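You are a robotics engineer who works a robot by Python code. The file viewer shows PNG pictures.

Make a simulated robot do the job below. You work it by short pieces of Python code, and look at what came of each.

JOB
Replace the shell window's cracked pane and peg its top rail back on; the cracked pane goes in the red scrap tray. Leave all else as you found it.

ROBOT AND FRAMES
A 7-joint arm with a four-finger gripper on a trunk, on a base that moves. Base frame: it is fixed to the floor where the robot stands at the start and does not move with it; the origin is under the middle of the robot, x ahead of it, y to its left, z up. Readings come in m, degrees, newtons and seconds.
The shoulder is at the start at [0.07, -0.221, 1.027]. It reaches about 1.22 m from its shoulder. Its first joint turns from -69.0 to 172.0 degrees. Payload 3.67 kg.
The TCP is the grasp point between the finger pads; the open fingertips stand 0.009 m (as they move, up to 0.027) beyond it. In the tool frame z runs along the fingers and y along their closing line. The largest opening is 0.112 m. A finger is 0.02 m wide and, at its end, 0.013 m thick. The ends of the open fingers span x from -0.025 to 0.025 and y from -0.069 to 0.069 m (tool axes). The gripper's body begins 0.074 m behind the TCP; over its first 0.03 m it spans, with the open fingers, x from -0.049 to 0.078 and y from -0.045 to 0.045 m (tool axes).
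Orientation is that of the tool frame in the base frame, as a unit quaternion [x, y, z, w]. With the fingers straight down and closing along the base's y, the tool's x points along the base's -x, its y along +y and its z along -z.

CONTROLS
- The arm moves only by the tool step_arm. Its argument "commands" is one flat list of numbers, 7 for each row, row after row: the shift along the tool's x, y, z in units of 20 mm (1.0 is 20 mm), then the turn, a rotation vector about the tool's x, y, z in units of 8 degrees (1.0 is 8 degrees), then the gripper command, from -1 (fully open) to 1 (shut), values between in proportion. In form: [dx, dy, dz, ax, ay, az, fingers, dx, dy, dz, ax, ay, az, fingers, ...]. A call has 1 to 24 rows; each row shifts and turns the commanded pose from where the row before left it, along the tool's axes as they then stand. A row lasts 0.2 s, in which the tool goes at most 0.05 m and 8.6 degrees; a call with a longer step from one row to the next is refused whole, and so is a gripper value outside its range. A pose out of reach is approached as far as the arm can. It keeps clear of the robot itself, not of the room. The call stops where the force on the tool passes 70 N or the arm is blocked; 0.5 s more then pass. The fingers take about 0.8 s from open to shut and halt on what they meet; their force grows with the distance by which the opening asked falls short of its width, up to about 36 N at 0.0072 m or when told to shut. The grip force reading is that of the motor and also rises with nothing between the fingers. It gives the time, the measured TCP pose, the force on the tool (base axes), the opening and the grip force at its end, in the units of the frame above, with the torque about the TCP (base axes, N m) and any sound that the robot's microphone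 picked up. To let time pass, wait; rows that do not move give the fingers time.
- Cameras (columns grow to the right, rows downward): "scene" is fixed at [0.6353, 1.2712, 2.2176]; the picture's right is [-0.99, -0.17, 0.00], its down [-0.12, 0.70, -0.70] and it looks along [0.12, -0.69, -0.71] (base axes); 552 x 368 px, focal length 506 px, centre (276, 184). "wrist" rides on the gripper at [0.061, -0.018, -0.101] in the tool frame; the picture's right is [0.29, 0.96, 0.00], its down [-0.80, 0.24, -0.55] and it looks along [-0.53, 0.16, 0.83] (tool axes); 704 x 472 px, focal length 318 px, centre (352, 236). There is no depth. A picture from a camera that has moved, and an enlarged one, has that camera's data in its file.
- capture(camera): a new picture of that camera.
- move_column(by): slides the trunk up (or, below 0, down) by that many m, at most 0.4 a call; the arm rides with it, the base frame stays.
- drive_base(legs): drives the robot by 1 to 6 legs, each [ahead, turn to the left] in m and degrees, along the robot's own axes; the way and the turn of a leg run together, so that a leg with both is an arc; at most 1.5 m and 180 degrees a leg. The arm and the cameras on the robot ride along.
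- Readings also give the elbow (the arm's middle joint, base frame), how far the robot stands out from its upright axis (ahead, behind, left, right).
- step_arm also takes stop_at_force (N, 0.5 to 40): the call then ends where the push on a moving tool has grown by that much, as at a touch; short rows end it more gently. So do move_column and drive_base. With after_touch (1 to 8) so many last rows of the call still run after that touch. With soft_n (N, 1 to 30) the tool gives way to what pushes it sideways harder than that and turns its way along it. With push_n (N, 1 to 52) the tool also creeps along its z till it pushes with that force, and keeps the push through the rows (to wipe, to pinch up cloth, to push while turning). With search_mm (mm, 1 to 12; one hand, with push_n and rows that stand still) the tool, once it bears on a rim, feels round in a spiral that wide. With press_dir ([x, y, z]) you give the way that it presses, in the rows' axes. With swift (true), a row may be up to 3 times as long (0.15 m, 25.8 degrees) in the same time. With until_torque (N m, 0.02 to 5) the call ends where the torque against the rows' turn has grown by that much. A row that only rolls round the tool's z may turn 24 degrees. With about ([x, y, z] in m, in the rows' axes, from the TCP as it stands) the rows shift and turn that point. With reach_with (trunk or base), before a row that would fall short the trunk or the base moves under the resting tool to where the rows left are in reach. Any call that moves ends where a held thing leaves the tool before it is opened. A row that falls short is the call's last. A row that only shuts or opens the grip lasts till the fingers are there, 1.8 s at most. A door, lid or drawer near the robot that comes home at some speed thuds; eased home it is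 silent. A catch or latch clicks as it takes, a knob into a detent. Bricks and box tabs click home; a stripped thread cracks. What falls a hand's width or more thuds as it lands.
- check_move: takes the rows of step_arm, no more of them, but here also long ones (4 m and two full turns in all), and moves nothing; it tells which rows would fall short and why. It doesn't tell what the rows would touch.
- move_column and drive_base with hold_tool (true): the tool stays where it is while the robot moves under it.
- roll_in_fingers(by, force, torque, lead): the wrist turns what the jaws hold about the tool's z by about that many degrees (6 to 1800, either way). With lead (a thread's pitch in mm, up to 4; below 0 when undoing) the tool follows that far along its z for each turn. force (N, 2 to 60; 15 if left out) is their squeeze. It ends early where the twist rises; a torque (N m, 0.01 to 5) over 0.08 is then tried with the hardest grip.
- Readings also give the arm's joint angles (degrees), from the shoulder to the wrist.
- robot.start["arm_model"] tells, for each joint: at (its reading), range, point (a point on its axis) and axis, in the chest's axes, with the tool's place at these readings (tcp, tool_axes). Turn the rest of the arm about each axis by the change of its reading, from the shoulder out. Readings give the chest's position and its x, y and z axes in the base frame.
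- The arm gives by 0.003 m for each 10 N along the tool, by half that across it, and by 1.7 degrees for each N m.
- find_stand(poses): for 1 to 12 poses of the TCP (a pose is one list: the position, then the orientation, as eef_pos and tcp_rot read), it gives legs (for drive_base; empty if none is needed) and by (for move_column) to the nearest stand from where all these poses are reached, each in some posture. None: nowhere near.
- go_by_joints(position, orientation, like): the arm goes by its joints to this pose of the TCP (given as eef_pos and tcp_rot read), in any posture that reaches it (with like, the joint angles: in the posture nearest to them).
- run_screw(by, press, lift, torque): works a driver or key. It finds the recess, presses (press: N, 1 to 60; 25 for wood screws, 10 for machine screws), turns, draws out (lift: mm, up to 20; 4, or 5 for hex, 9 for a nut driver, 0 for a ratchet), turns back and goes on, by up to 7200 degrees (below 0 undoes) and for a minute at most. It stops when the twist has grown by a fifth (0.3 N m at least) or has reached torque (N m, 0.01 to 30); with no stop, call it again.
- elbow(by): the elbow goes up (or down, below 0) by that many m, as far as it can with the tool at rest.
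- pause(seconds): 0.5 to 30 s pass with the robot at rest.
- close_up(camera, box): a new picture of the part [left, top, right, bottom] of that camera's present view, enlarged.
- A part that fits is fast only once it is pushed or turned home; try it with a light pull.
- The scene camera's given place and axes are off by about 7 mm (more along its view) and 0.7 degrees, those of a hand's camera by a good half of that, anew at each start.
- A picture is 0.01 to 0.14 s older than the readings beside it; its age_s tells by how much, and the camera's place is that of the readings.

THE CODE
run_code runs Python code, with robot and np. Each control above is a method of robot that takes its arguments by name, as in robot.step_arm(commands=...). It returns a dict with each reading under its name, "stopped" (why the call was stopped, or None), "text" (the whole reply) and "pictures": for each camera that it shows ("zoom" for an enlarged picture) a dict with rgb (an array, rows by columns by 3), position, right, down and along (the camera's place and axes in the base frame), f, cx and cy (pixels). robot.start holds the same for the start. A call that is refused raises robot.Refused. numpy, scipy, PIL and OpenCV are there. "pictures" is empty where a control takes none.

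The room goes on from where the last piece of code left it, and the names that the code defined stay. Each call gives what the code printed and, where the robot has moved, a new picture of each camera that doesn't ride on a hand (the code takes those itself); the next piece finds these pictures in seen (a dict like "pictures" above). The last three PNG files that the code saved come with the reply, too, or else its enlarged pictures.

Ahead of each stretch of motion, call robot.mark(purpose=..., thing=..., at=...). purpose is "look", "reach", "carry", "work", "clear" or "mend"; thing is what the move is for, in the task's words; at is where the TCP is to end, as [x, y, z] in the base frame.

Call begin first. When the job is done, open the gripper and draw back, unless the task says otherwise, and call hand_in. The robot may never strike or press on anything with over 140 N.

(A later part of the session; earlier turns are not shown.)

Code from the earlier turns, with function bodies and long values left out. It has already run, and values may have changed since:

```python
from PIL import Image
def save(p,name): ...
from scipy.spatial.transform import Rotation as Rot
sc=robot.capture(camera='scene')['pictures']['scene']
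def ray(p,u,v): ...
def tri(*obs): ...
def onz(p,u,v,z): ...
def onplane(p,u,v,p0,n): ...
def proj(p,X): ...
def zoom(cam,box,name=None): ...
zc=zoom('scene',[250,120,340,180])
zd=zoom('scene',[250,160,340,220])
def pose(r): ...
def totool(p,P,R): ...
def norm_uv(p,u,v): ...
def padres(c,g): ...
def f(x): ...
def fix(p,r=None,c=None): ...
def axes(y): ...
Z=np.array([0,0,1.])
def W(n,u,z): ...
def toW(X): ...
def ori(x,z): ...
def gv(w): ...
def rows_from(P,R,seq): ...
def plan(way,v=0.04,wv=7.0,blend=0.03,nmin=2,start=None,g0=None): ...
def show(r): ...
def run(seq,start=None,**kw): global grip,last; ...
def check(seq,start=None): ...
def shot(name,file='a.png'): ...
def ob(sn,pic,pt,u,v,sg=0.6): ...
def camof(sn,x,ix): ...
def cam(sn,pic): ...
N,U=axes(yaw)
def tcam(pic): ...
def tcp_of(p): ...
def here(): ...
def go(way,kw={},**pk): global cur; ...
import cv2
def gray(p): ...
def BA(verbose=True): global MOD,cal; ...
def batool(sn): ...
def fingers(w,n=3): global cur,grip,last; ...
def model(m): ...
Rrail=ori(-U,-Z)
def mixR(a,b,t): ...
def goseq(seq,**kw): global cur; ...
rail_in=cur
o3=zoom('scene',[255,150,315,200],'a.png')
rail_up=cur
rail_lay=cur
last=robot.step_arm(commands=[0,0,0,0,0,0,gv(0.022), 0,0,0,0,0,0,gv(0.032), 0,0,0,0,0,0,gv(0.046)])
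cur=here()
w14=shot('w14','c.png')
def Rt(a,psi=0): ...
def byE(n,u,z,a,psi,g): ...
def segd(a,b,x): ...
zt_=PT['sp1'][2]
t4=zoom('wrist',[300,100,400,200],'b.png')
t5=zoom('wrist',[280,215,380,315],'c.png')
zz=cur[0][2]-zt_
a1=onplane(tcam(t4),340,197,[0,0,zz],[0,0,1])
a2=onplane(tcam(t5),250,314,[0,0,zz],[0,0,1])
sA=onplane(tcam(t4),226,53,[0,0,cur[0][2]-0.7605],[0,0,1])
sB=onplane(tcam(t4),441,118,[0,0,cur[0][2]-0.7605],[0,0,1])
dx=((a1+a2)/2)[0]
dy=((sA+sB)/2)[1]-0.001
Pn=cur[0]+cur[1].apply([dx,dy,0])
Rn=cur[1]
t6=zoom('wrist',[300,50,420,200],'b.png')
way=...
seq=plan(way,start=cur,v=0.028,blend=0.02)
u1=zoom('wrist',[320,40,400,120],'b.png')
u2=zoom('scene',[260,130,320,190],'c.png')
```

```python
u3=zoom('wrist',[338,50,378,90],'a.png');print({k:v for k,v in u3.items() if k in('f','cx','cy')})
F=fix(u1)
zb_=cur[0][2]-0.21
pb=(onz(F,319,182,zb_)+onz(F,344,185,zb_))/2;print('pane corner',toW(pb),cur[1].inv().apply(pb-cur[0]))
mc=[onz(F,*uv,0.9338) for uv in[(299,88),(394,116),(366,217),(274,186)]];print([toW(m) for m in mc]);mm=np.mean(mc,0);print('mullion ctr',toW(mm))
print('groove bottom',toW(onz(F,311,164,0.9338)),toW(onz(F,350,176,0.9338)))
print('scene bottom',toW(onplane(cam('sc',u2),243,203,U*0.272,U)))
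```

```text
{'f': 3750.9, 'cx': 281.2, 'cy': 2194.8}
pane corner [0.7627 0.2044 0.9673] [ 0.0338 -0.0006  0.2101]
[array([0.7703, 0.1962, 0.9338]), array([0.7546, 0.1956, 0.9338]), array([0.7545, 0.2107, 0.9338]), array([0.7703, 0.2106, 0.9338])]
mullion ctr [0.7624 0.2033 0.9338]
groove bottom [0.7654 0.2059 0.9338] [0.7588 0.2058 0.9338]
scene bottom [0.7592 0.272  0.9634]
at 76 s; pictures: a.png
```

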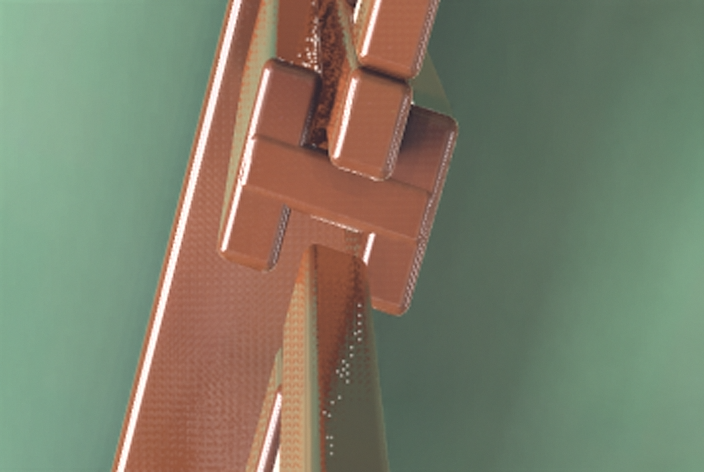

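```python
go([(W(0.7619,0.2403,1.168),Rrail,1.0),(W(0.7619,0.2403,1.1485),Rrail,1.0)],kw=dict(stop_at_force=3),v=0.005,blend=0.002)
u3=zoom('wrist',[335,50,381,96],'a.png');print({k:v for k,v in u3.items() if k in('f','cx','cy')});u2=zoom('scene',[270,145,310,185],'c.png')
```

```text
t 78.0 W [0.7603 0.2421 1.1456] F [ 0.6  0.4 -0.2] M [-0.02  0.03  0.01] w 0.0051 ff 34.1 stop None j [124.4, 26.2, 75.2, 79.8, -60.2, -96.4, -16.2]
   ["joints allow a turn about the tool's z of: [230.0, -160.0]"]
   err mm [-1.5674  1.7902 -2.9   ] deg [ 0.51 -0.06  0.07]
   cam-based [0.7615 0.2407 1.146 ] err [-0.4  0.4 -2.5] [ 0.51 -0.06  0.03]
{'f': 3261.6, 'cx': 290.4, 'cy': 1908.5}
at 78 s; pictures: scene, a.png, c.png
```

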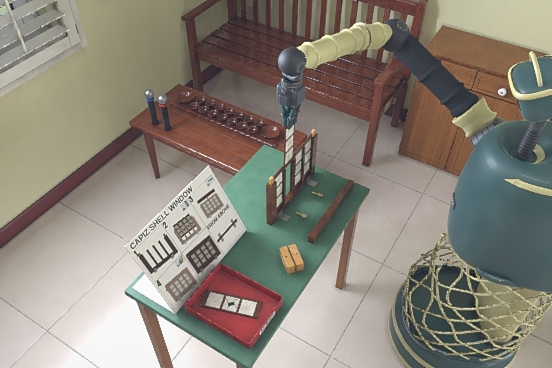

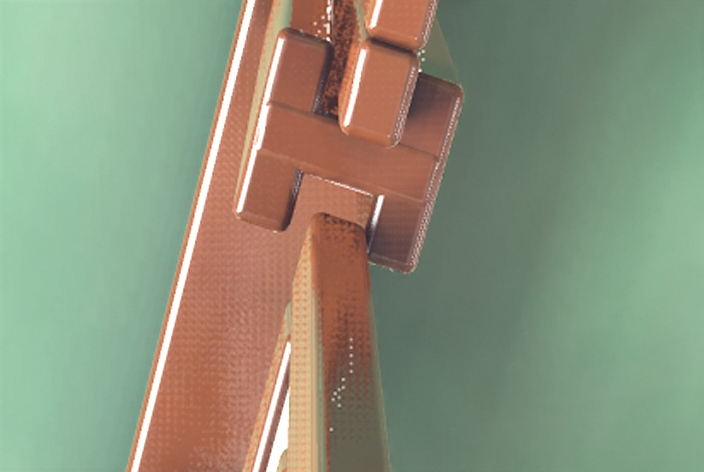

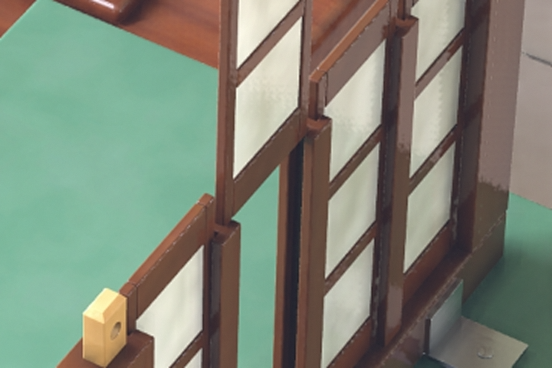

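```python
Rn=Rot.from_rotvec(-N*np.radians(0.35))*cur[1];Pn=cur[0]-U*0.0007+N*0.0011
goseq([(Pn,Rn,1.0)]*2)
u3=zoom('wrist',[335,50,381,96],'a.png');u2=zoom('scene',[270,145,310,185],'c.png')
```

```text
t 78.6 W [0.7608 0.242  1.1464] F [ 0.6  0.9 -0.7] M [-0.02 -0.01  0.  ] w 0.0051 ff 34.2 stop None j [124.4, 26.0, 75.0, 79.4, -60.1, -97.0, -16.4]
   ["joints allow a turn about the tool's z of: [230.0, -160.0]"]
   err mm [-1.7658  2.0125  0.375 ] deg [-0.35  0.19  0.04]
   cam-based [0.7626 0.24   1.1455] err [-0.   0.  -0.5] [-0.39  0.2   0.03]
at 79 s; pictures: scene, a.png, c.png
```

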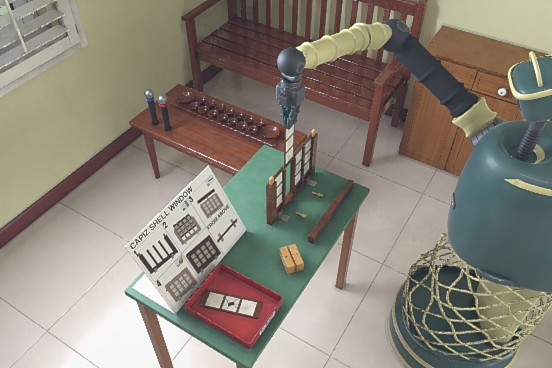

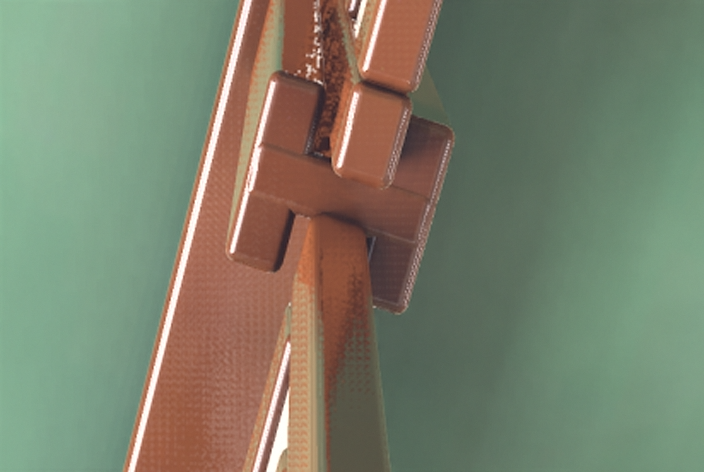

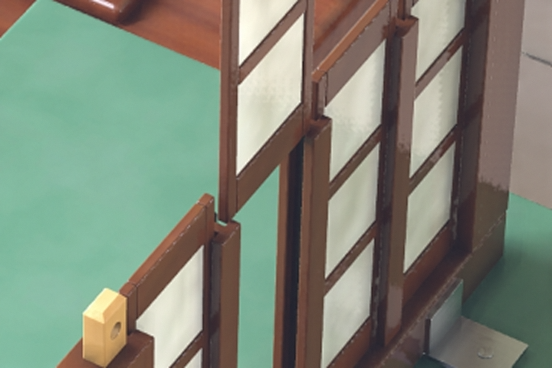

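```python
Pn=cur[0]+U*0.0007+N*0.0010
seq=[(Pn,cur[1],1.0)]+[(Pn-Z*d,cur[1],1.0) for d in(0.001,0.0025,0.0045,0.007,0.010,0.014)]
robot.mark(purpose='work',thing='spare pane: slide it down the grooves',at=list(W(0.7622,0.2393,0.962)))
goseq(seq,stop_at_force=2.5)
u3=zoom('wrist',[335,50,381,96],'a.png');u2=zoom('scene',[270,145,310,185],'c.png')
```

```text
t 80.0 W [0.7634 0.242  1.1441] F [ 0.7 -0.   0.1] M [ 0.05 -0.02 -0.01] w 0.0051 ff 34.1 stop stopped in row 5: the force on the tool changed by as much as was asked; the commanded pose now lies on the row's line, as far along as the tool got j [124.0, 25.9, 75.5, 79.2, -60.5, -97.2, -16.3]
   ["joints allow a turn about the tool's z of: [230.0, -160.0]", "stopped in row 5: the force on the tool changed by as much as was asked; the commanded pose now lies on the row's line, as far along as the tool got"]
   err mm [-0.1525  1.2995 12.5969] deg [ 0.04 -0.02  0.01]
   cam-based [0.7628 0.2405 1.1436] err [-0.8 -0.2 12.1] [0.05 0.02 0.02]
at 80 s; pictures: scene, a.png, c.png
```

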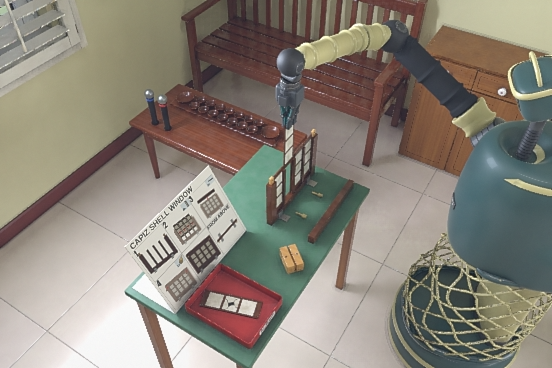

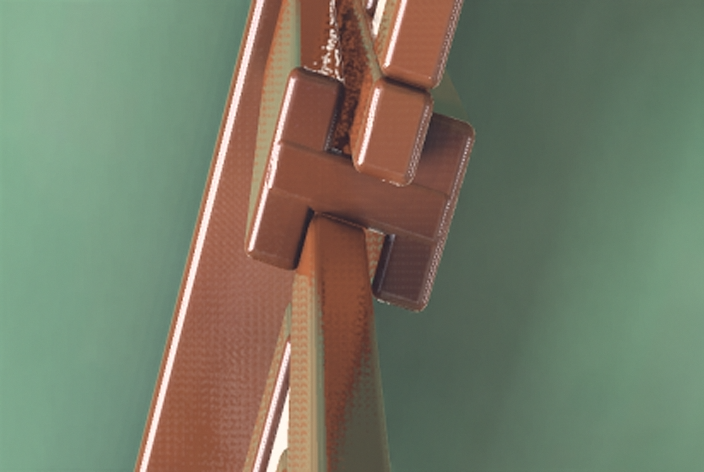

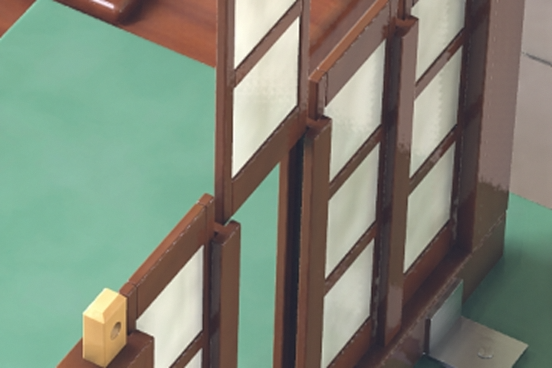

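```python
Pn=cur[0]+U*0.0009-N*0.0008+Z*0.0006
seq=[(Pn,cur[1],1.0)]*2+[(Pn-Z*d,cur[1],1.0) for d in(0.001,0.0025,0.0045,0.007,0.010,0.014)]
goseq(seq,stop_at_force=2.5)
u3=zoom('wrist',[335,50,381,96],'a.png');u2=zoom('scene',[270,145,310,185],'c.png')
```

```text
t 82.1 W [0.7617 0.2427 1.1319] F [ 0.6  0.3 -0.6] M [ 0.01 -0.03  0.01] w 0.0051 ff 33.8 stop None j [123.6, 26.2, 74.8, 80.3, -60.7, -96.1, -16.0]
   ["joints allow a turn about the tool's z of: [230.0, -160.0]"]
   err mm [-0.2477  1.2879  1.7355] deg [-0.01 -0.04 -0.01]
   cam-based [0.7628 0.241  1.1301] err [ 0.9 -0.4 -0.1] [0.   0.03 0.  ]
at 82 s; pictures: scene, a.png, c.png
```

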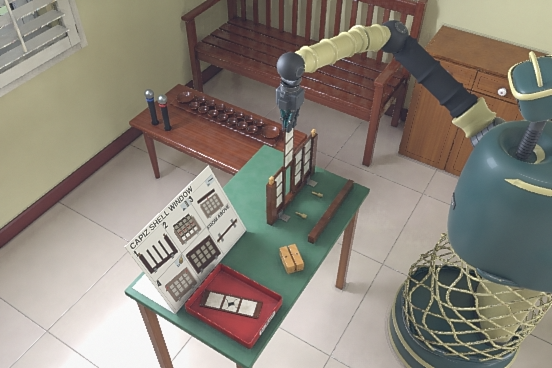

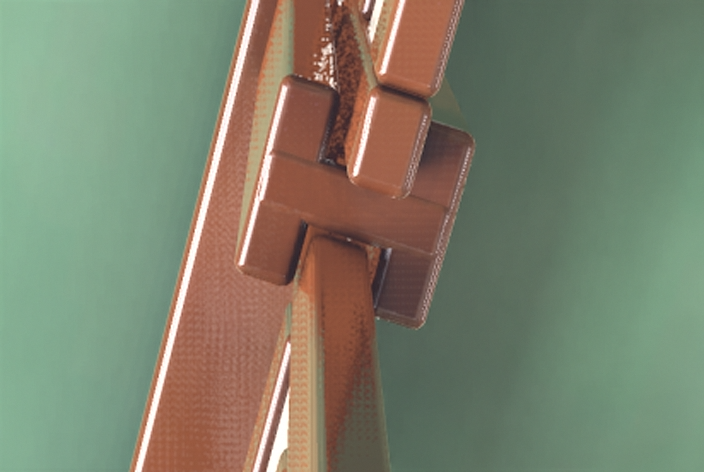

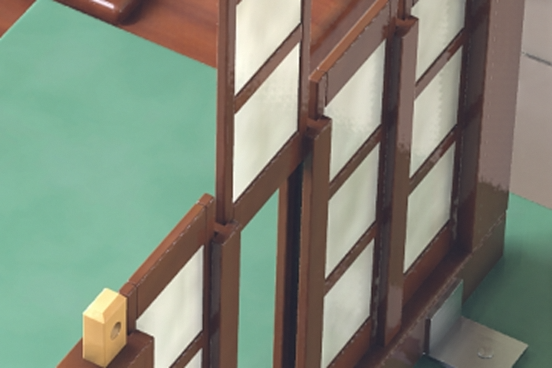

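```python
Rn=Rot.from_rotvec(N*np.radians(0.05))*Rrail
go([(W(0.7622,0.2402,1.05),Rn,1.0),(W(0.7622,0.2397,0.957),Rn,1.0)],kw=dict(stop_at_force=7),v=0.009,blend=0.004)
w25=shot('w25');u2=zoom('scene',[255,125,335,225],'c.png');u4=zoom('wrist',[325,90,405,170],'b.png')
```

```text
t 90.0 W [0.7629 0.2407 0.9632] F [0.3 0.4 1.5] M [-0.01  0.02  0.02] w 0.0051 ff 34.1 stop stopped in row 21: the force on the tool changed by as much as was asked; the commanded pose now lies on the row's line, as far along as the tool got j [116.1, 29.2, 69.8, 90.4, -67.7, -83.5, -11.6]
   ["joints allow a turn about the tool's z of: [230.0, -160.0]", "stopped in row 21: the force on the tool changed by as much as was asked; the commanded pose now lies on the row's line, as far along as the tool got"]
   err mm [0.6757 0.9541 6.2   ] deg [-0.05 -0.41  0.07]
   cam-based [0.7618 0.2392 0.9631] err [-0.4 -0.5  6.1] [ 0.08 -0.28  0.13]
at 90 s; pictures: scene, a.png, c.png, b.png
```

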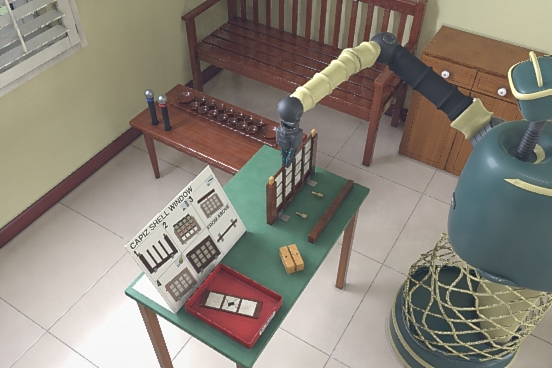

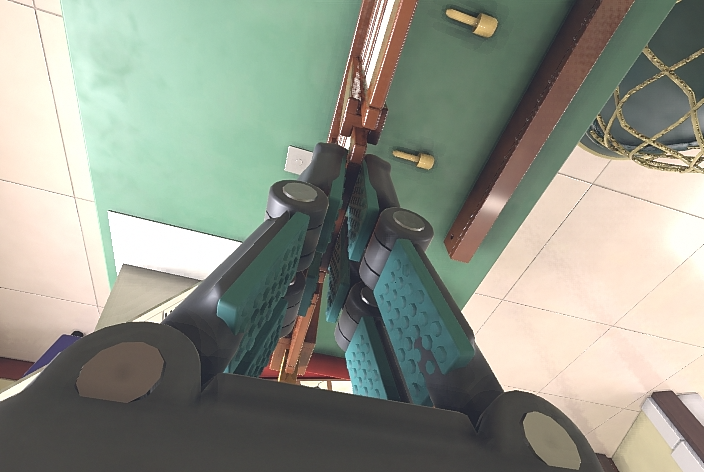

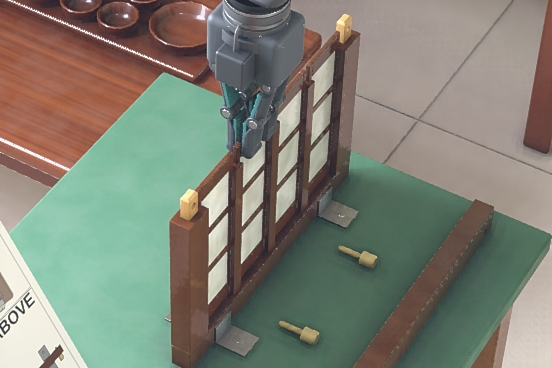

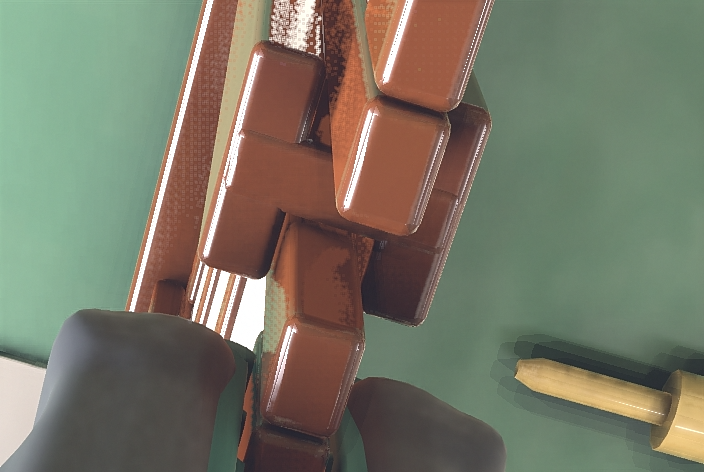

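```python
robot.mark(purpose='clear',thing='new pane',at=list(cur[0]+Z*0.05))
last=robot.step_arm(commands=[0,0,0,0,0,0,gv(0.010), 0,0,0,0,0,0,gv(0.024)]);grip=gv(0.024);show(last);cur=here()
Pl=rail_lay[0].copy();print(toW(Pl),np.degrees(toW((rail_lay[1]*Rrail.inv()).as_rotvec())))
way=[(cur[0]+Z*0.055,Rrail,gv(0.034)),(W(0.68,0.215,1.015),Rrail,gv(0.046)),(W(0.588,0.198,0.87),Rrail,gv(0.046)),(W(0.586,0.1973,0.80),Rrail,gv(0.046))]
seq=plan(way,start=cur,v=0.035,blend=0.02)[:-1]+[(W(0.586,0.1973,z),Rrail,gv(0.046)) for z in(0.792,0.773,0.761,0.756)]
for p,r,g in seq: print(toW(p))
check(seq,cur)
robot.mark(purpose='reach',thing='top rail',at=list(Pl))
goseq(seq);print(toW(np.array(last['elbow'])))
w26=shot('w26');u2=zoom('scene',[255,120,335,225],'c.png')
```

```text
t 90.8 W [0.7614 0.2414 0.962 ] F [ 0.1 -0.6  0.4] M [-0.02  0.   -0.03] w 0.0243 ff 0.2 stop None j [116.1, 29.2, 69.8, 90.3, -67.6, -83.4, -11.7]
   ['mean force: [-0.18, -0.02, 0.62]', "joints allow a turn about the tool's z of: [230.0, -160.0]"]
[0.5861 0.1973 0.7553] [0.0539 0.0386 0.1326]
[0.7636 0.2389 0.9751]
[0.7622 0.2385 1.006 ]
[0.7413 0.2326 1.0162]
[0.7097 0.2235 1.0156]
[0.6811 0.2156 1.0103]
[0.6617 0.2116 0.9861]
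[0.6445 0.2084 0.959 ]
[0.6269 0.2052 0.9313]
[0.6097 0.202  0.9042]
[0.5931 0.1989 0.8762]
[0.5873 0.1978 0.8455]
[0.5864 0.1974 0.8133]
[0.586  0.1973 0.792 ]
[0.586  0.1973 0.773 ]
[0.586  0.1973 0.761 ]
[0.586  0.1973 0.756 ]
every row is in reach
t 94.4 W [0.5842 0.1996 0.7584] F [1.1 0.2 5.8] M [-0.03  0.1  -0.05] w 0.0497 ff 2.3 stop None j [109.9, 31.8, 60.9, 118.3, -83.1, -66.7, 13.2]
   ["joints allow a turn about the tool's z of: [160.0, -180.0]"]
   err mm [-1.7955  2.2519  2.4   ] deg [-0.38 -0.16 -0.09]
   cam-based [0.5845 0.1964 0.7577] err [-1.5 -0.9  1.7] [-0.34 -0.15  0.13]
[ 0.6483 -0.24    1.1691]
at 94 s; pictures: scene, a.png, c.png
```

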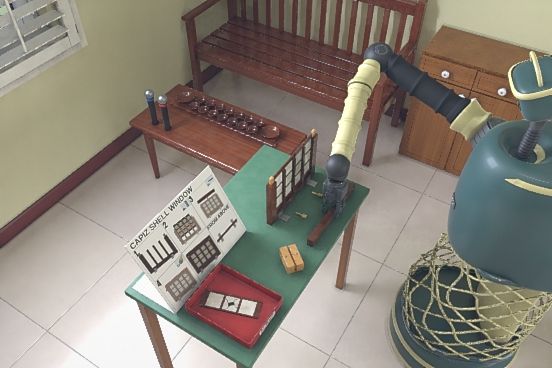

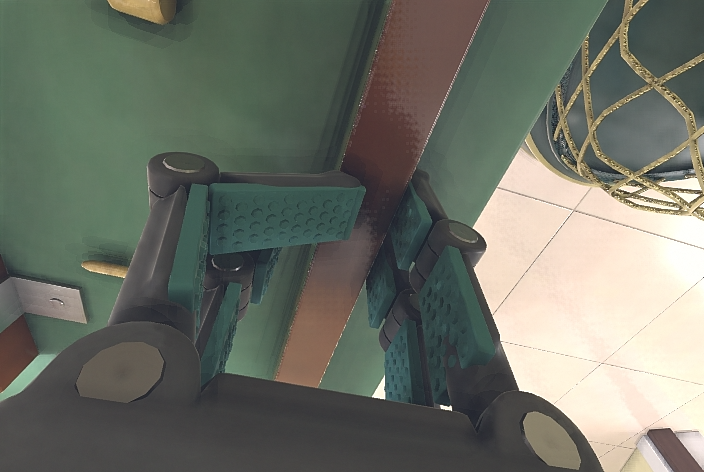

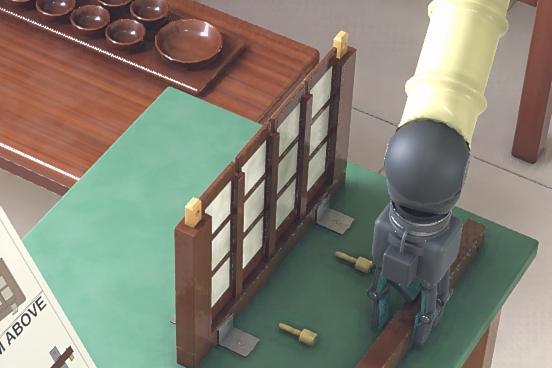

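```python
ztr=0.7195+0.038
for nm,p,pts in [('w14',w14,[(360,0),(461,0),(268,379),(314,386)]),('w25',w25,[(598,0),(635,0),(451,258),(470,262)]),('w26',w26,[(394,0),(492,0),(274,380),(320,387)])]:
    print(nm,[toW(onz(fix(p),*uv,ztr))[:2] for uv in pts])
v1=zoom('scene',[295,170,365,250],'b.png');v2=zoom('wrist',[140,120,460,360],'a.png')
```

```text
w14 [array([0.5977, 0.1245]), array([0.5741, 0.1177]), array([0.5973, 0.2891]), array([0.5731, 0.2885])]
w25 [array([0.6011, 0.1066]), array([0.5742, 0.0986]), array([0.5967, 0.3645]), array([0.5722, 0.3633])]
w26 [array([0.5887, 0.1235]), array([0.5652, 0.1165]), array([0.5923, 0.2938]), array([0.5675, 0.2929])]
at 94 s; pictures: b.png, a.png
```

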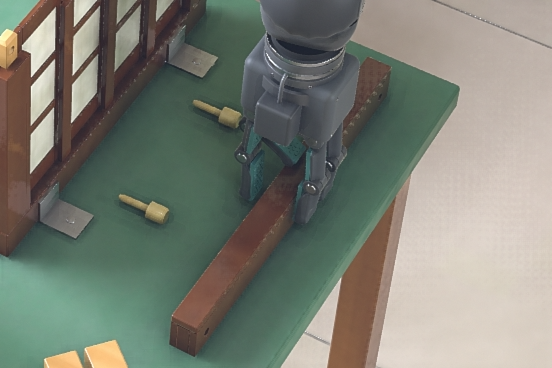

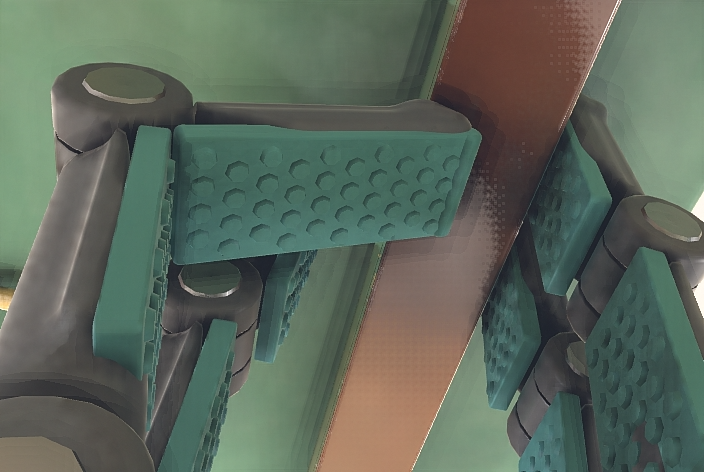

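```python
T=tcam(w26)
print('knuckle',onplane(T,181,164,[0.025,0,0],[1,0,0]),'tip',onplane(T,364,188,[0.025,0,0],[1,0,0]),onplane(T,348,175,[0.022,0,0],[1,0,0]))
T=tcam(w14)
print('normal knuckle',onplane(T,218,167,[0.025,0,0],[1,0,0]),'tip',onplane(T,296,134,[0.025,0,0],[1,0,0]),onplane(T,266,128,[0.022,0,0],[1,0,0]))
print(last['text'])
```

```text
knuckle [ 0.025  -0.0455 -0.0221] tip [ 0.025   0.0031 -0.0065] [ 0.022  -0.0015  0.0076]
normal knuckle [ 0.025  -0.0377 -0.0184] tip [ 0.025  -0.0237  0.0262] [ 0.022  -0.0363  0.0321]
t: 94.4
eef_pos: [0.6161, -0.0392, 0.7584]
tcp_rot: [-0.555, 0.832, -0.003, -0.002]
wrist_force: [1.1, -0.2, 5.8]
moment: [0.01, 0.1, -0.05]
gripper_width: 0.0497
finger_force: 2.3
joint angles: [109.9, 31.8, 60.9, 118.3, -83.1, -66.7, 13.2]
elbow: [0.5071, -0.4698, 1.1691]
joints allow a turn about the tool's z of: [160.0, -180.0]
trunk travel left (down, up): [-0.477, 0.363]
robot x, y, heading: [-0.0026, -0.002, -0.1]
stands out: [0.666, 0.28, 0.3, 0.559]
chest position: [0.0003, -0.0004, 1.0287]
chest axes: [[1.0, 0.0002, 0.0001], [-0.0002, 1.0, 0.0003], [-0.0001, -0.0003, 1.0]]
at 94 s; pictures: none, as the robot has not moved
```

```python
robot.mark(purpose='mend',thing='top rail: free the finger that landed on it',at=list(cur[0]+Z*0.012))
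goseq([(cur[0]+Z*d-N*0.3*d,cur[1],gv(w)) for d,w in[(0.003,0.05),(0.007,0.055),(0.011,0.06),(0.013,0.06)]])
w27=shot('w27');v1=zoom('scene',[295,170,365,250],'b.png')
```

```text
t 95.5 W [0.5802 0.1988 0.77  ] F [-0.3  1.4  2.6] M [-0.03 -0.05  0.  ] w 0.0614 ff 1.1 stop None j [110.4, 32.0, 61.8, 118.8, -82.4, -67.5, 13.6]
   ["joints allow a turn about the tool's z of: [160.0, -180.0]"]
   err mm [-0.4051  2.3228 -0.6948] deg [-0.04 -0.01 -0.22]
   cam-based [0.5807 0.1971 0.7691] err [ 0.1  0.6 -1.6] [-0.   -0.06 -0.21]
at 96 s; pictures: scene, a.png, b.png
```

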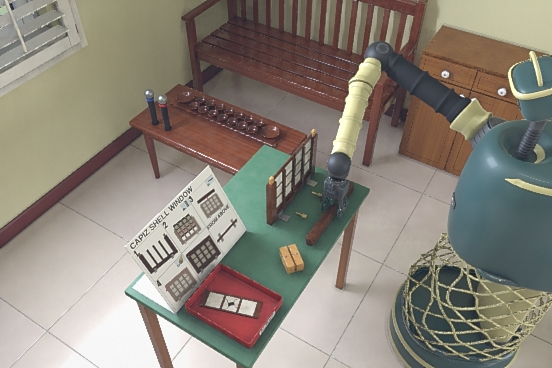

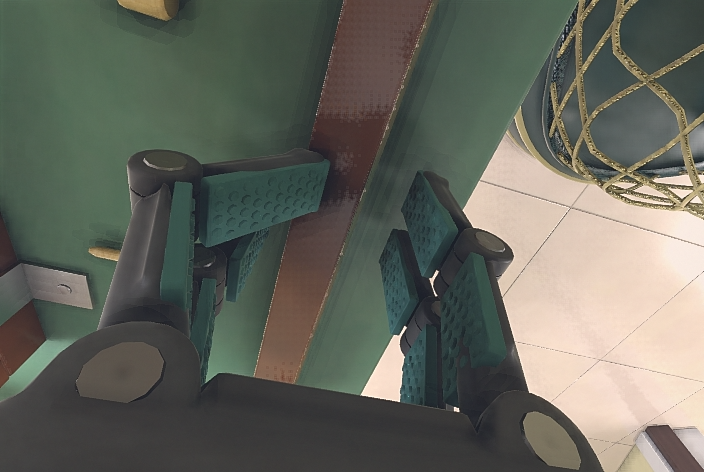

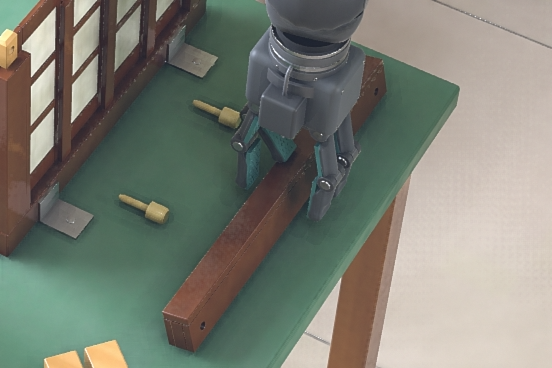

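```python
v3=zoom('wrist',[120,110,400,330],'a.png');print({k:v for k,v in v3.items() if k in('f','cx','cy')})
v4=zoom('scene',[300,222,330,252],'b.png');v5=zoom('scene',[318,185,353,220],'c.png')
for z in(v4,v5):print({k:v for k,v in z.items() if k in('f','cx','cy')})
T=tcam(w27)
print('knuckle',onplane(T,164,160,[0.025,0,0],[1,0,0]),'tip',onplane(T,328,161,[0.025,0,0],[1,0,0]),onplane(T,309,150,[0.022,0,0],[1,0,0]))
print([toW(onz(fix(w27),*uv,0.759))[:2] for uv in [(344,0),(431,0),(254,377),(295,384)]])
```

```text
{'f': 682.0, 'cx': 549.4, 'cy': 270.3}
{'f': 6201.2, 'cx': -202.4, 'cy': -466.1}
{'f': 5315.3, 'cx': -349.6, 'cy': -10.5}
knuckle [ 0.025  -0.0495 -0.0223] tip [ 0.025  -0.0096  0.0076] [ 0.022  -0.0173  0.0213]
[array([0.5971, 0.1271]), array([0.5741, 0.1204]), array([0.6001, 0.311 ]), array([0.576 , 0.3109])]
at 96 s; pictures: a.png, b.png, c.png
```

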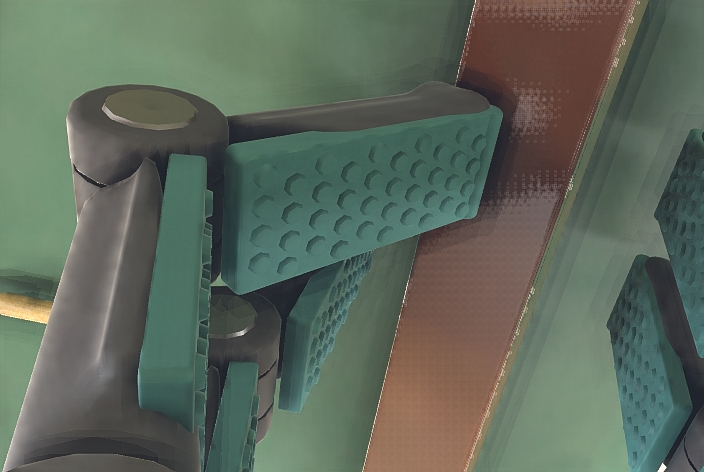

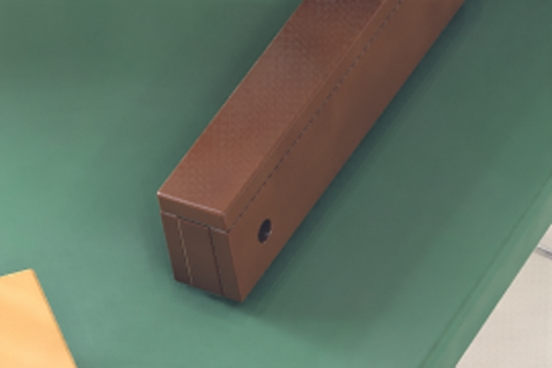

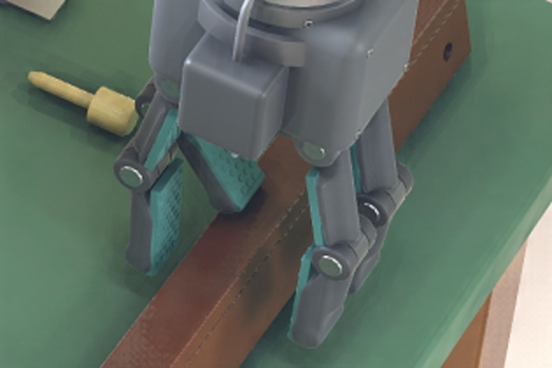

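```python
u_=toW(cur[0])[1]
pts=[(0.577,0.769),(0.572,0.770),(0.568,0.774),(0.564,0.778),(0.558,0.7825),(0.552,0.7855),(0.548,0.791),(0.548,0.797)]
robot.mark(purpose='mend',thing='top rail: set it upright and free the finger',at=list(W(0.548,u_,0.797)))
goseq([(W(n,u_,z),cur[1],gv(0.06)) for n,z in pts])
w28=shot('w28');v1=zoom('scene',[295,170,365,250],'b.png')
```

```text
t 97.5 W [0.5481 0.2001 0.796 ] F [-0.6 -0.2  0.5] M [-0.03  0.02 -0.02] w 0.0596 ff 0.2 stop None j [112.8, 31.5, 63.3, 122.1, -80.4, -68.4, 16.8]
   ["joints allow a turn about the tool's z of: [220.0, -190.0]"]
   err mm [ 0.0593  2.9982 -1.    ] deg [-0.04  0.05 -0.01]
   cam-based [0.5479 0.1975 0.7963] err [-0.1  0.5 -0.7] [0.11 0.16 0.04]
at 98 s; pictures: scene, a.png, b.png
```

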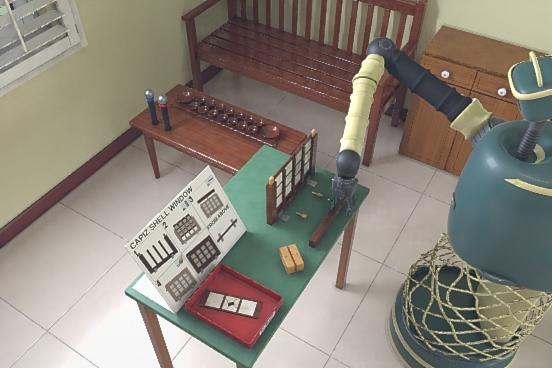

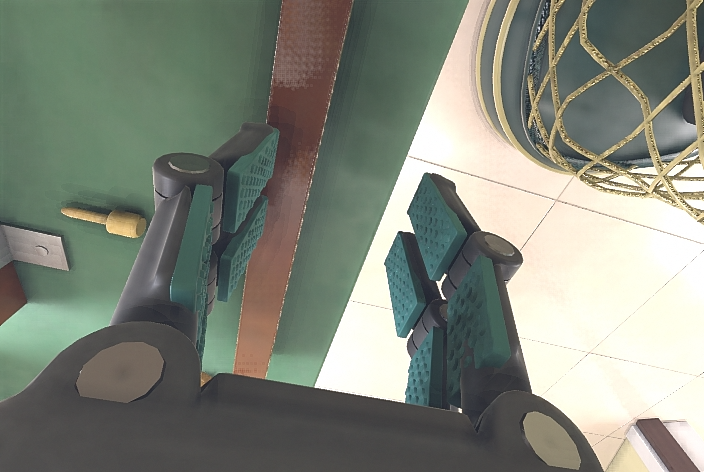

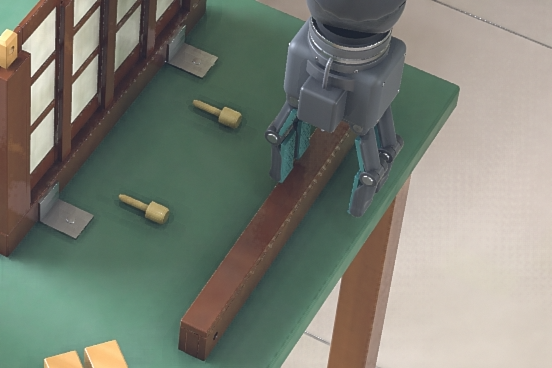

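```python
F=fix(w28)
E=[toW(onz(F,*uv,ztr))[:2] for uv in [(282,0),(351,0),(233,374),(264,378)]];print(E)
v4=zoom('scene',[300,222,330,252],'b.png');v5=zoom('scene',[335,170,365,200],'c.png');v6=zoom('wrist',[210,290,320,390],'a.png')
for z in(v4,v5,v6):print({k:v for k,v in z.items() if k in('f','cx','cy')})
```

```text
[array([0.5862, 0.1323]), array([0.5631, 0.1256]), array([0.5843, 0.3599]), array([0.562 , 0.3583])]
{'f': 6201.2, 'cx': -202.4, 'cy': -466.1}
{'f': 6201.2, 'cx': -631.7, 'cy': 171.7}
{'f': 1500.3, 'cx': 762.6, 'cy': -254.9}
at 98 s; pictures: b.png, c.png, a.png
```

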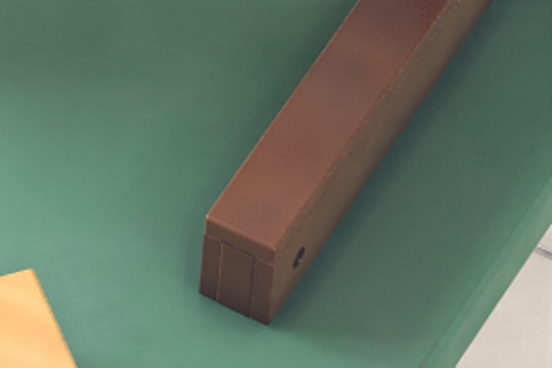

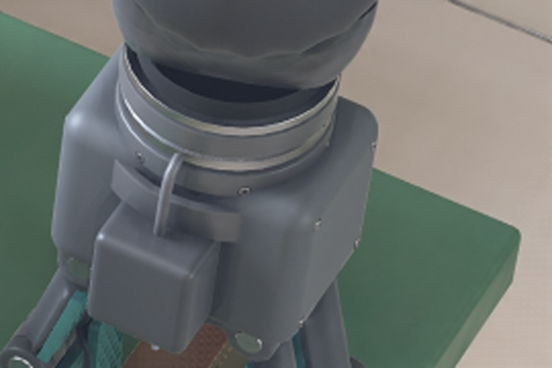

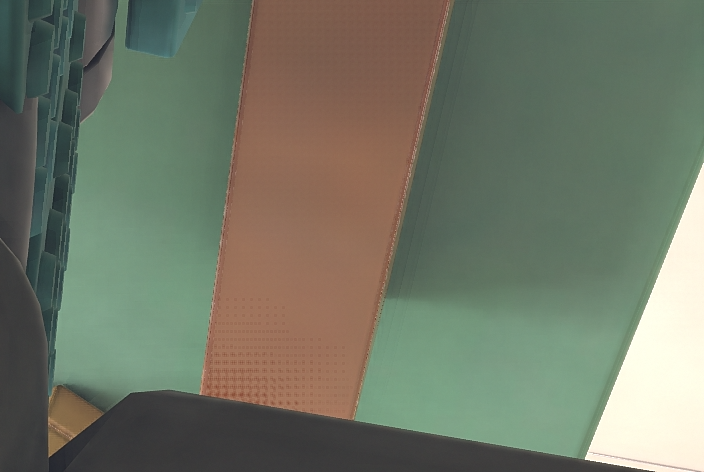

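```python
Q=cam('sc',v4)
eL=[toW(onz(Q,*uv,ztr)) for uv in[(207,217),(275,250)]];print(eL,[toW(onz(Q,*uv,0.7195)) for uv in[(199,293),(269,325)]])
Q=cam('sc',o3);print('ref when lifted',[toW(onz(Q,*uv,0.9718+rail_up[0][2]-rail_in[0][2])) for uv in[(134,116),(176,136)]],toW(rail_up[0]))
Q=cam('sc',zd);print('ref on window',[toW(onz(Q,*uv,0.9718)) for uv in[(98,107),(129,125)]])
Rg=Rot.from_rotvec(Z*np.radians(0.35))*Rrail
ug=0.1965
robot.mark(purpose='reach',thing='top rail',at=list(W(0.574,ug,0.7555)))
go([(W(0.574,ug,0.795),Rg,gv(0.06)),(W(0.574,ug,0.7565),Rg,gv(0.052))],kw=dict(stop_at_force=3),v=0.008,blend=0.004)
w29=shot('w29')
```

```text
[array([0.5832, 0.383 , 0.7575]), array([0.5601, 0.3831, 0.7575])] [array([0.5839, 0.3826, 0.7195]), array([0.5602, 0.3819, 0.7195])]
ref when lifted [array([0.7734, 0.3753, 1.0269]), array([0.7499, 0.3762, 1.0269])] [0.7642 0.202  1.0261]
ref on window [array([0.7724, 0.3761, 0.9718]), array([0.7499, 0.3789, 0.9718])]
t 101.2 W [0.5744 0.1992 0.7568] F [ 0.  -0.1  0.1] M [-0.01 -0.01  0.  ] w 0.0521 ff 0.0 stop None j [109.4, 31.8, 61.6, 119.2, -83.6, -66.6, 14.5]
   ["joints allow a turn about the tool's z of: [160.0, -180.0]"]
   err mm [0.4037 2.6725 0.3   ] deg [ 0.1  -0.06 -0.28]
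   cam-based [0.5737 0.1981 0.7568] err [-0.3  1.6  0.3] [ 0.13  0.08 -0.33]
at 101 s; pictures: scene, a.png
```

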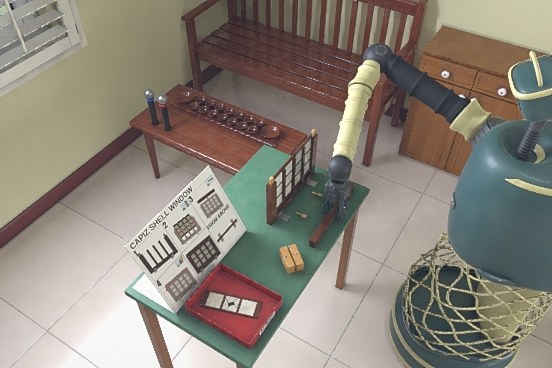

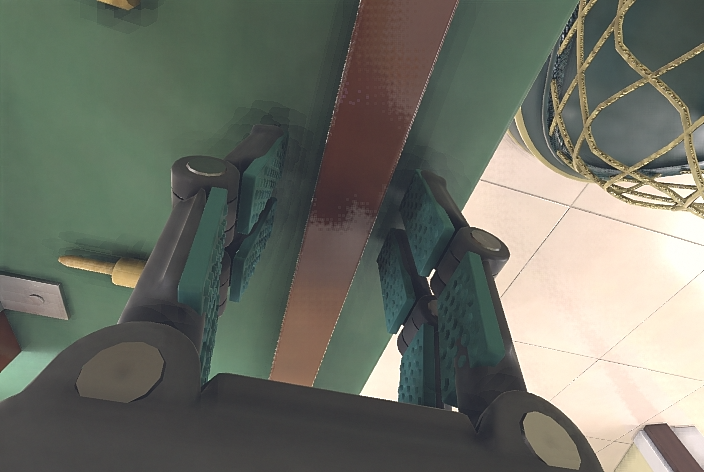

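```python
T=tcam(w29);zz=cur[0][2]-ztr
print([onplane(T,*uv,[0,0,zz],[0,0,1])[:2] for uv in[(360,0),(459,0),(269,379),(313,386)]])
goseq([(cur[0]-Z*0.0005,cur[1],gv(w)) for w in(0.038,0.026,0.014,0.014)])
v4=zoom('scene',[300,222,330,252],'b.png')
rail_g2=cur
print(np.degrees(toW((cur[1]*Rrail.inv()).as_rotvec())))
```

```text
[array([ 0.0705, -0.0122]), array([0.0774, 0.0112]), array([-0.0966, -0.0107]), array([-0.0961,  0.0129])]
t 102.8 W [0.5738 0.1999 0.7556] F [ 0.5  0.8 -0.1] M [ 0.05 -0.01  0.02] w 0.024 ff 35.4 stop None j [109.4, 31.8, 61.5, 119.3, -83.7, -66.5, 14.5]
   ['mean force: [0.14, 0.51, 0.37]', "joints allow a turn about the tool's z of: [160.0, -180.0]"]
   err mm [ 0.0769  1.7481 -0.6656] deg [-0.07  0.02  0.05]
   cam-based [0.5732 0.1992 0.7552] err [-0.5  1.1 -1. ] [0.04 0.04 0.07]
[0.1744 0.1125 0.0896]
at 103 s; pictures: scene, b.png
```

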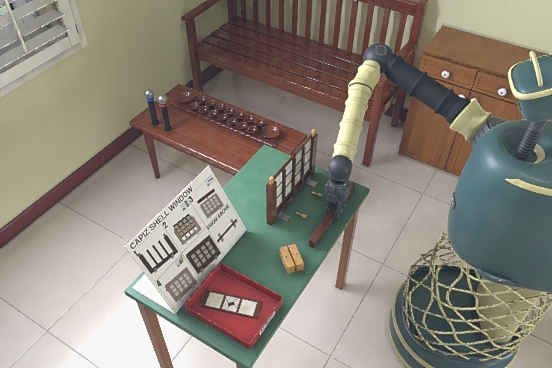

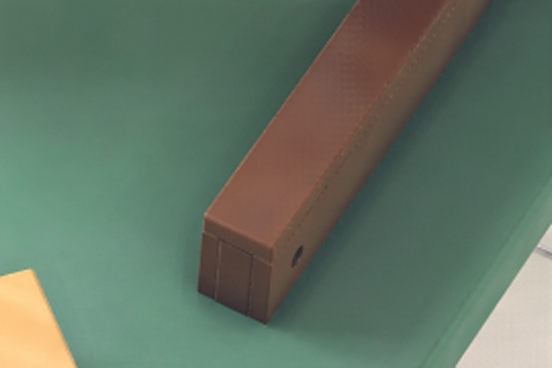

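```python
Rq=Rot.from_rotvec(N*np.radians(0.17))*Rrail
robot.mark(purpose='carry',thing='top rail: back onto the tenons',at=list(W(0.7628,0.1927,0.971)))
way=[(cur[0]+Z*0.06,Rq,grip),(W(0.66,0.195,1.02),Rq,grip),(W(0.70,0.193,1.036),Rq,grip),(W(0.7628,0.1927,1.034),Rq,grip),(W(0.7628,0.1927,1.012),Rq,grip)]
go(way,v=0.022,blend=0.012)
x3=zoom('scene',[255,150,315,200],'a.png');x4=zoom('scene',[285,110,335,160],'b.png');w30=shot('w30','c.png')
```

```text
t 107.4 W [0.7633 0.1943 1.0139] F [ 0.5  0.7 -1.1] M [-0.01 -0.02 -0.01] w 0.024 ff 34.9 stop None j [119.8, 33.7, 70.5, 92.2, -65.5, -87.3, -13.8]
   ["joints allow a turn about the tool's z of: [240.0, -160.0]"]
   err mm [0.4553 1.5686 1.9   ] deg [-0.11  0.1   0.07]
   cam-based [0.7653 0.1905 1.0143] err [ 2.5 -2.2  2.3] [ 0.05  0.11 -0.06]
at 107 s; pictures: scene, a.png, b.png, c.png
```

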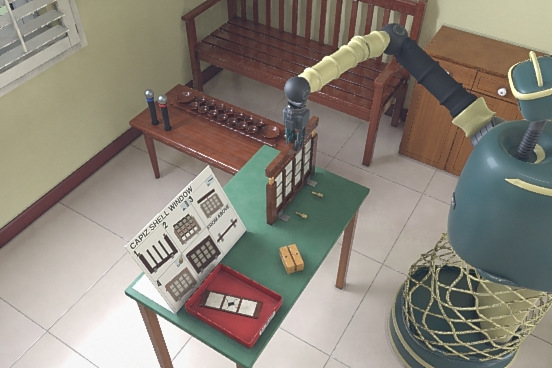

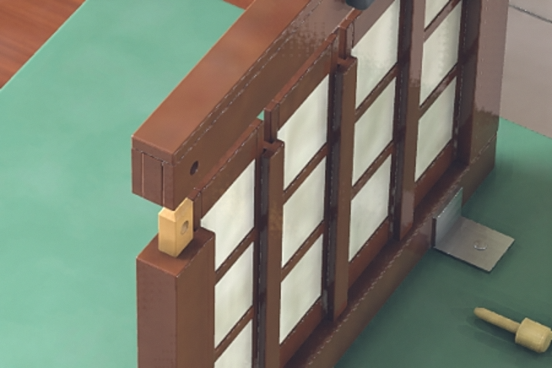

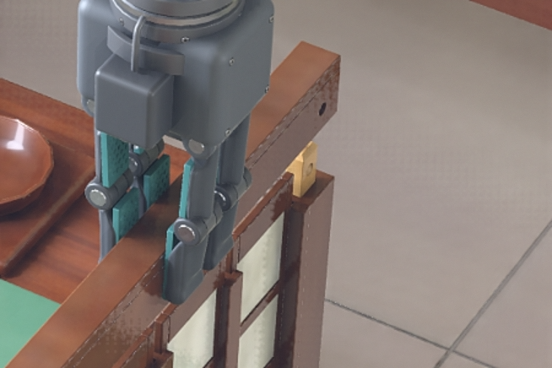

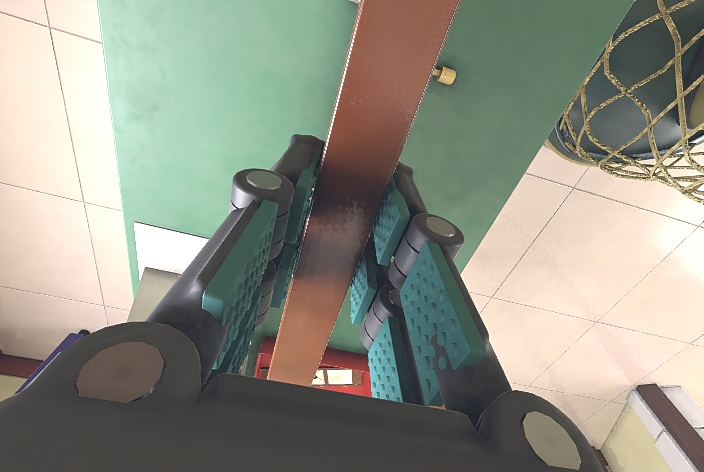

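```python
def recrop(p,c,half=9,S=24):
    """crop around full-picture pixel c, at S times"""
    k=p['f']/sc['f'];g=(np.arange(2*half*S)+0.5)/S-half
    X,Y=np.meshgrid(c[0]+g,c[1]+g)
    mx=(X-sc['cx'])*k+p['cx']-0.5;my=(Y-sc['cy'])*k+p['cy']-0.5
    return cv2.remap(p['rgb'],mx.astype('f4'),my.astype('f4'),cv2.INTER_CUBIC)
SC=cam('sc',sc)
def endviews(nowL,nowR,dz,name='a.png'):
    rows=[]
    for X,ref,now in[(W(0.7615,0.3757,0.958),zd,nowL),(W(0.7615,0.033,0.962),zc,nowR)]:
        A=recrop(ref,proj(SC,X),8,20);B=recrop(now,proj(SC,X+Z*dz),8,20)
        C=np.dstack([cv2.cvtColor(A,cv2.COLOR_RGB2GRAY),cv2.cvtColor(B,cv2.COLOR_RGB2GRAY),cv2.cvtColor(B,cv2.COLOR_RGB2GRAY)])
        rows.append(np.hstack([A,B,C]))
        J=np.array([(proj(SC,X+v*0.001)-proj(SC,X))*20 for v in(N,U,Z)]);print('px per mm n,u,z',J.round(2).tolist())
    Image.fromarray(np.vstack(rows)).save(name)
endviews(x3,x4,cur[0][2]-0.971)
```

```text
px per mm n,u,z [[-4.84, -2.17], [-3.06, 3.47], [-0.03, -4.01]]
px per mm n,u,z [[-4.52, -1.75], [-2.47, 2.79], [0.32, -4.0]]
at 107 s; pictures: a.png
```

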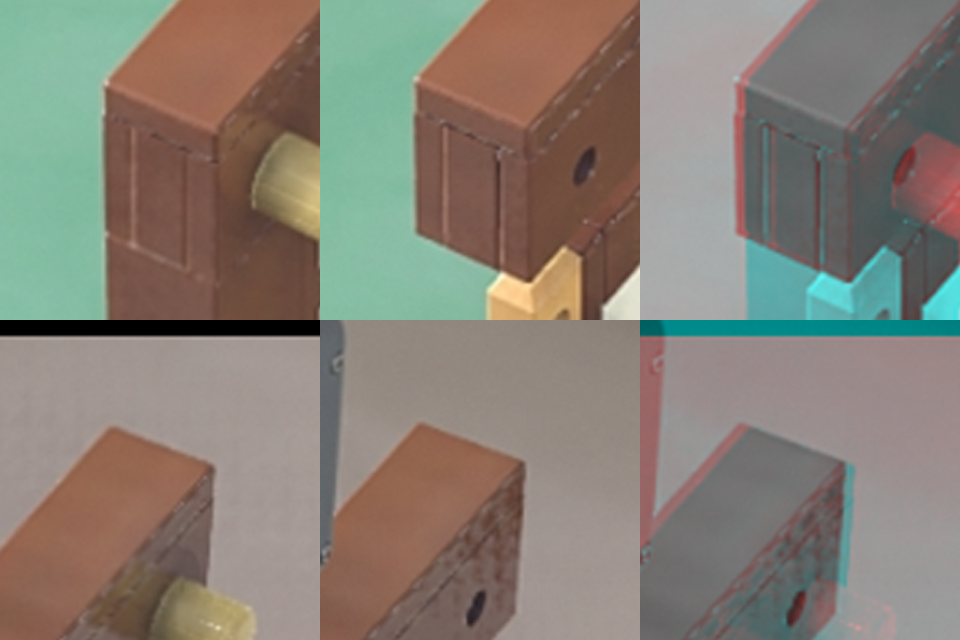

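```python
Pn=cur[0]-N*0.0019
robot.mark(purpose='work',thing='top rail: press it down on the tenons',at=list(Pn-Z*0.043))
go([(Pn-Z*0.004,cur[1],grip),(W(*toW(Pn)[:2],0.966),cur[1],grip)],kw=dict(stop_at_force=9),v=0.004,blend=0.001)
x3=zoom('scene',[255,150,315,200],'b.png');x4=zoom('scene',[285,110,335,160],'c.png')
endviews(x3,x4,cur[0][2]-0.971)
```

```text
t 110.7 W [0.7619 0.1935 0.9717] F [ 0.3  0.1 -1.1] M [-0.07  0.    0.  ] w 0.024 ff 34.9 stop stopped in row 13: the force on the tool changed by as much as was asked; the commanded pose now lies on the row's line, as far along as the tool got j [118.0, 34.1, 68.8, 94.3, -67.4, -84.1, -12.7]
   ["joints allow a turn about the tool's z of: [240.0, -160.0]", "stopped in row 13: the force on the tool changed by as much as was asked; the commanded pose now lies on the row's line, as far along as the tool got"]
   err mm [-1.5306  2.9388  5.7   ] deg [-0.32 -0.05  0.13]
   cam-based [0.7627 0.1909 0.9707] err [-0.7  0.4  4.7] [-0.14  0.12  0.05]
px per mm n,u,z [[-4.84, -2.17], [-3.06, 3.47], [-0.03, -4.01]]
px per mm n,u,z [[-4.52, -1.75], [-2.47, 2.79], [0.32, -4.0]]
at 111 s; pictures: scene, b.png, c.png, a.png
```

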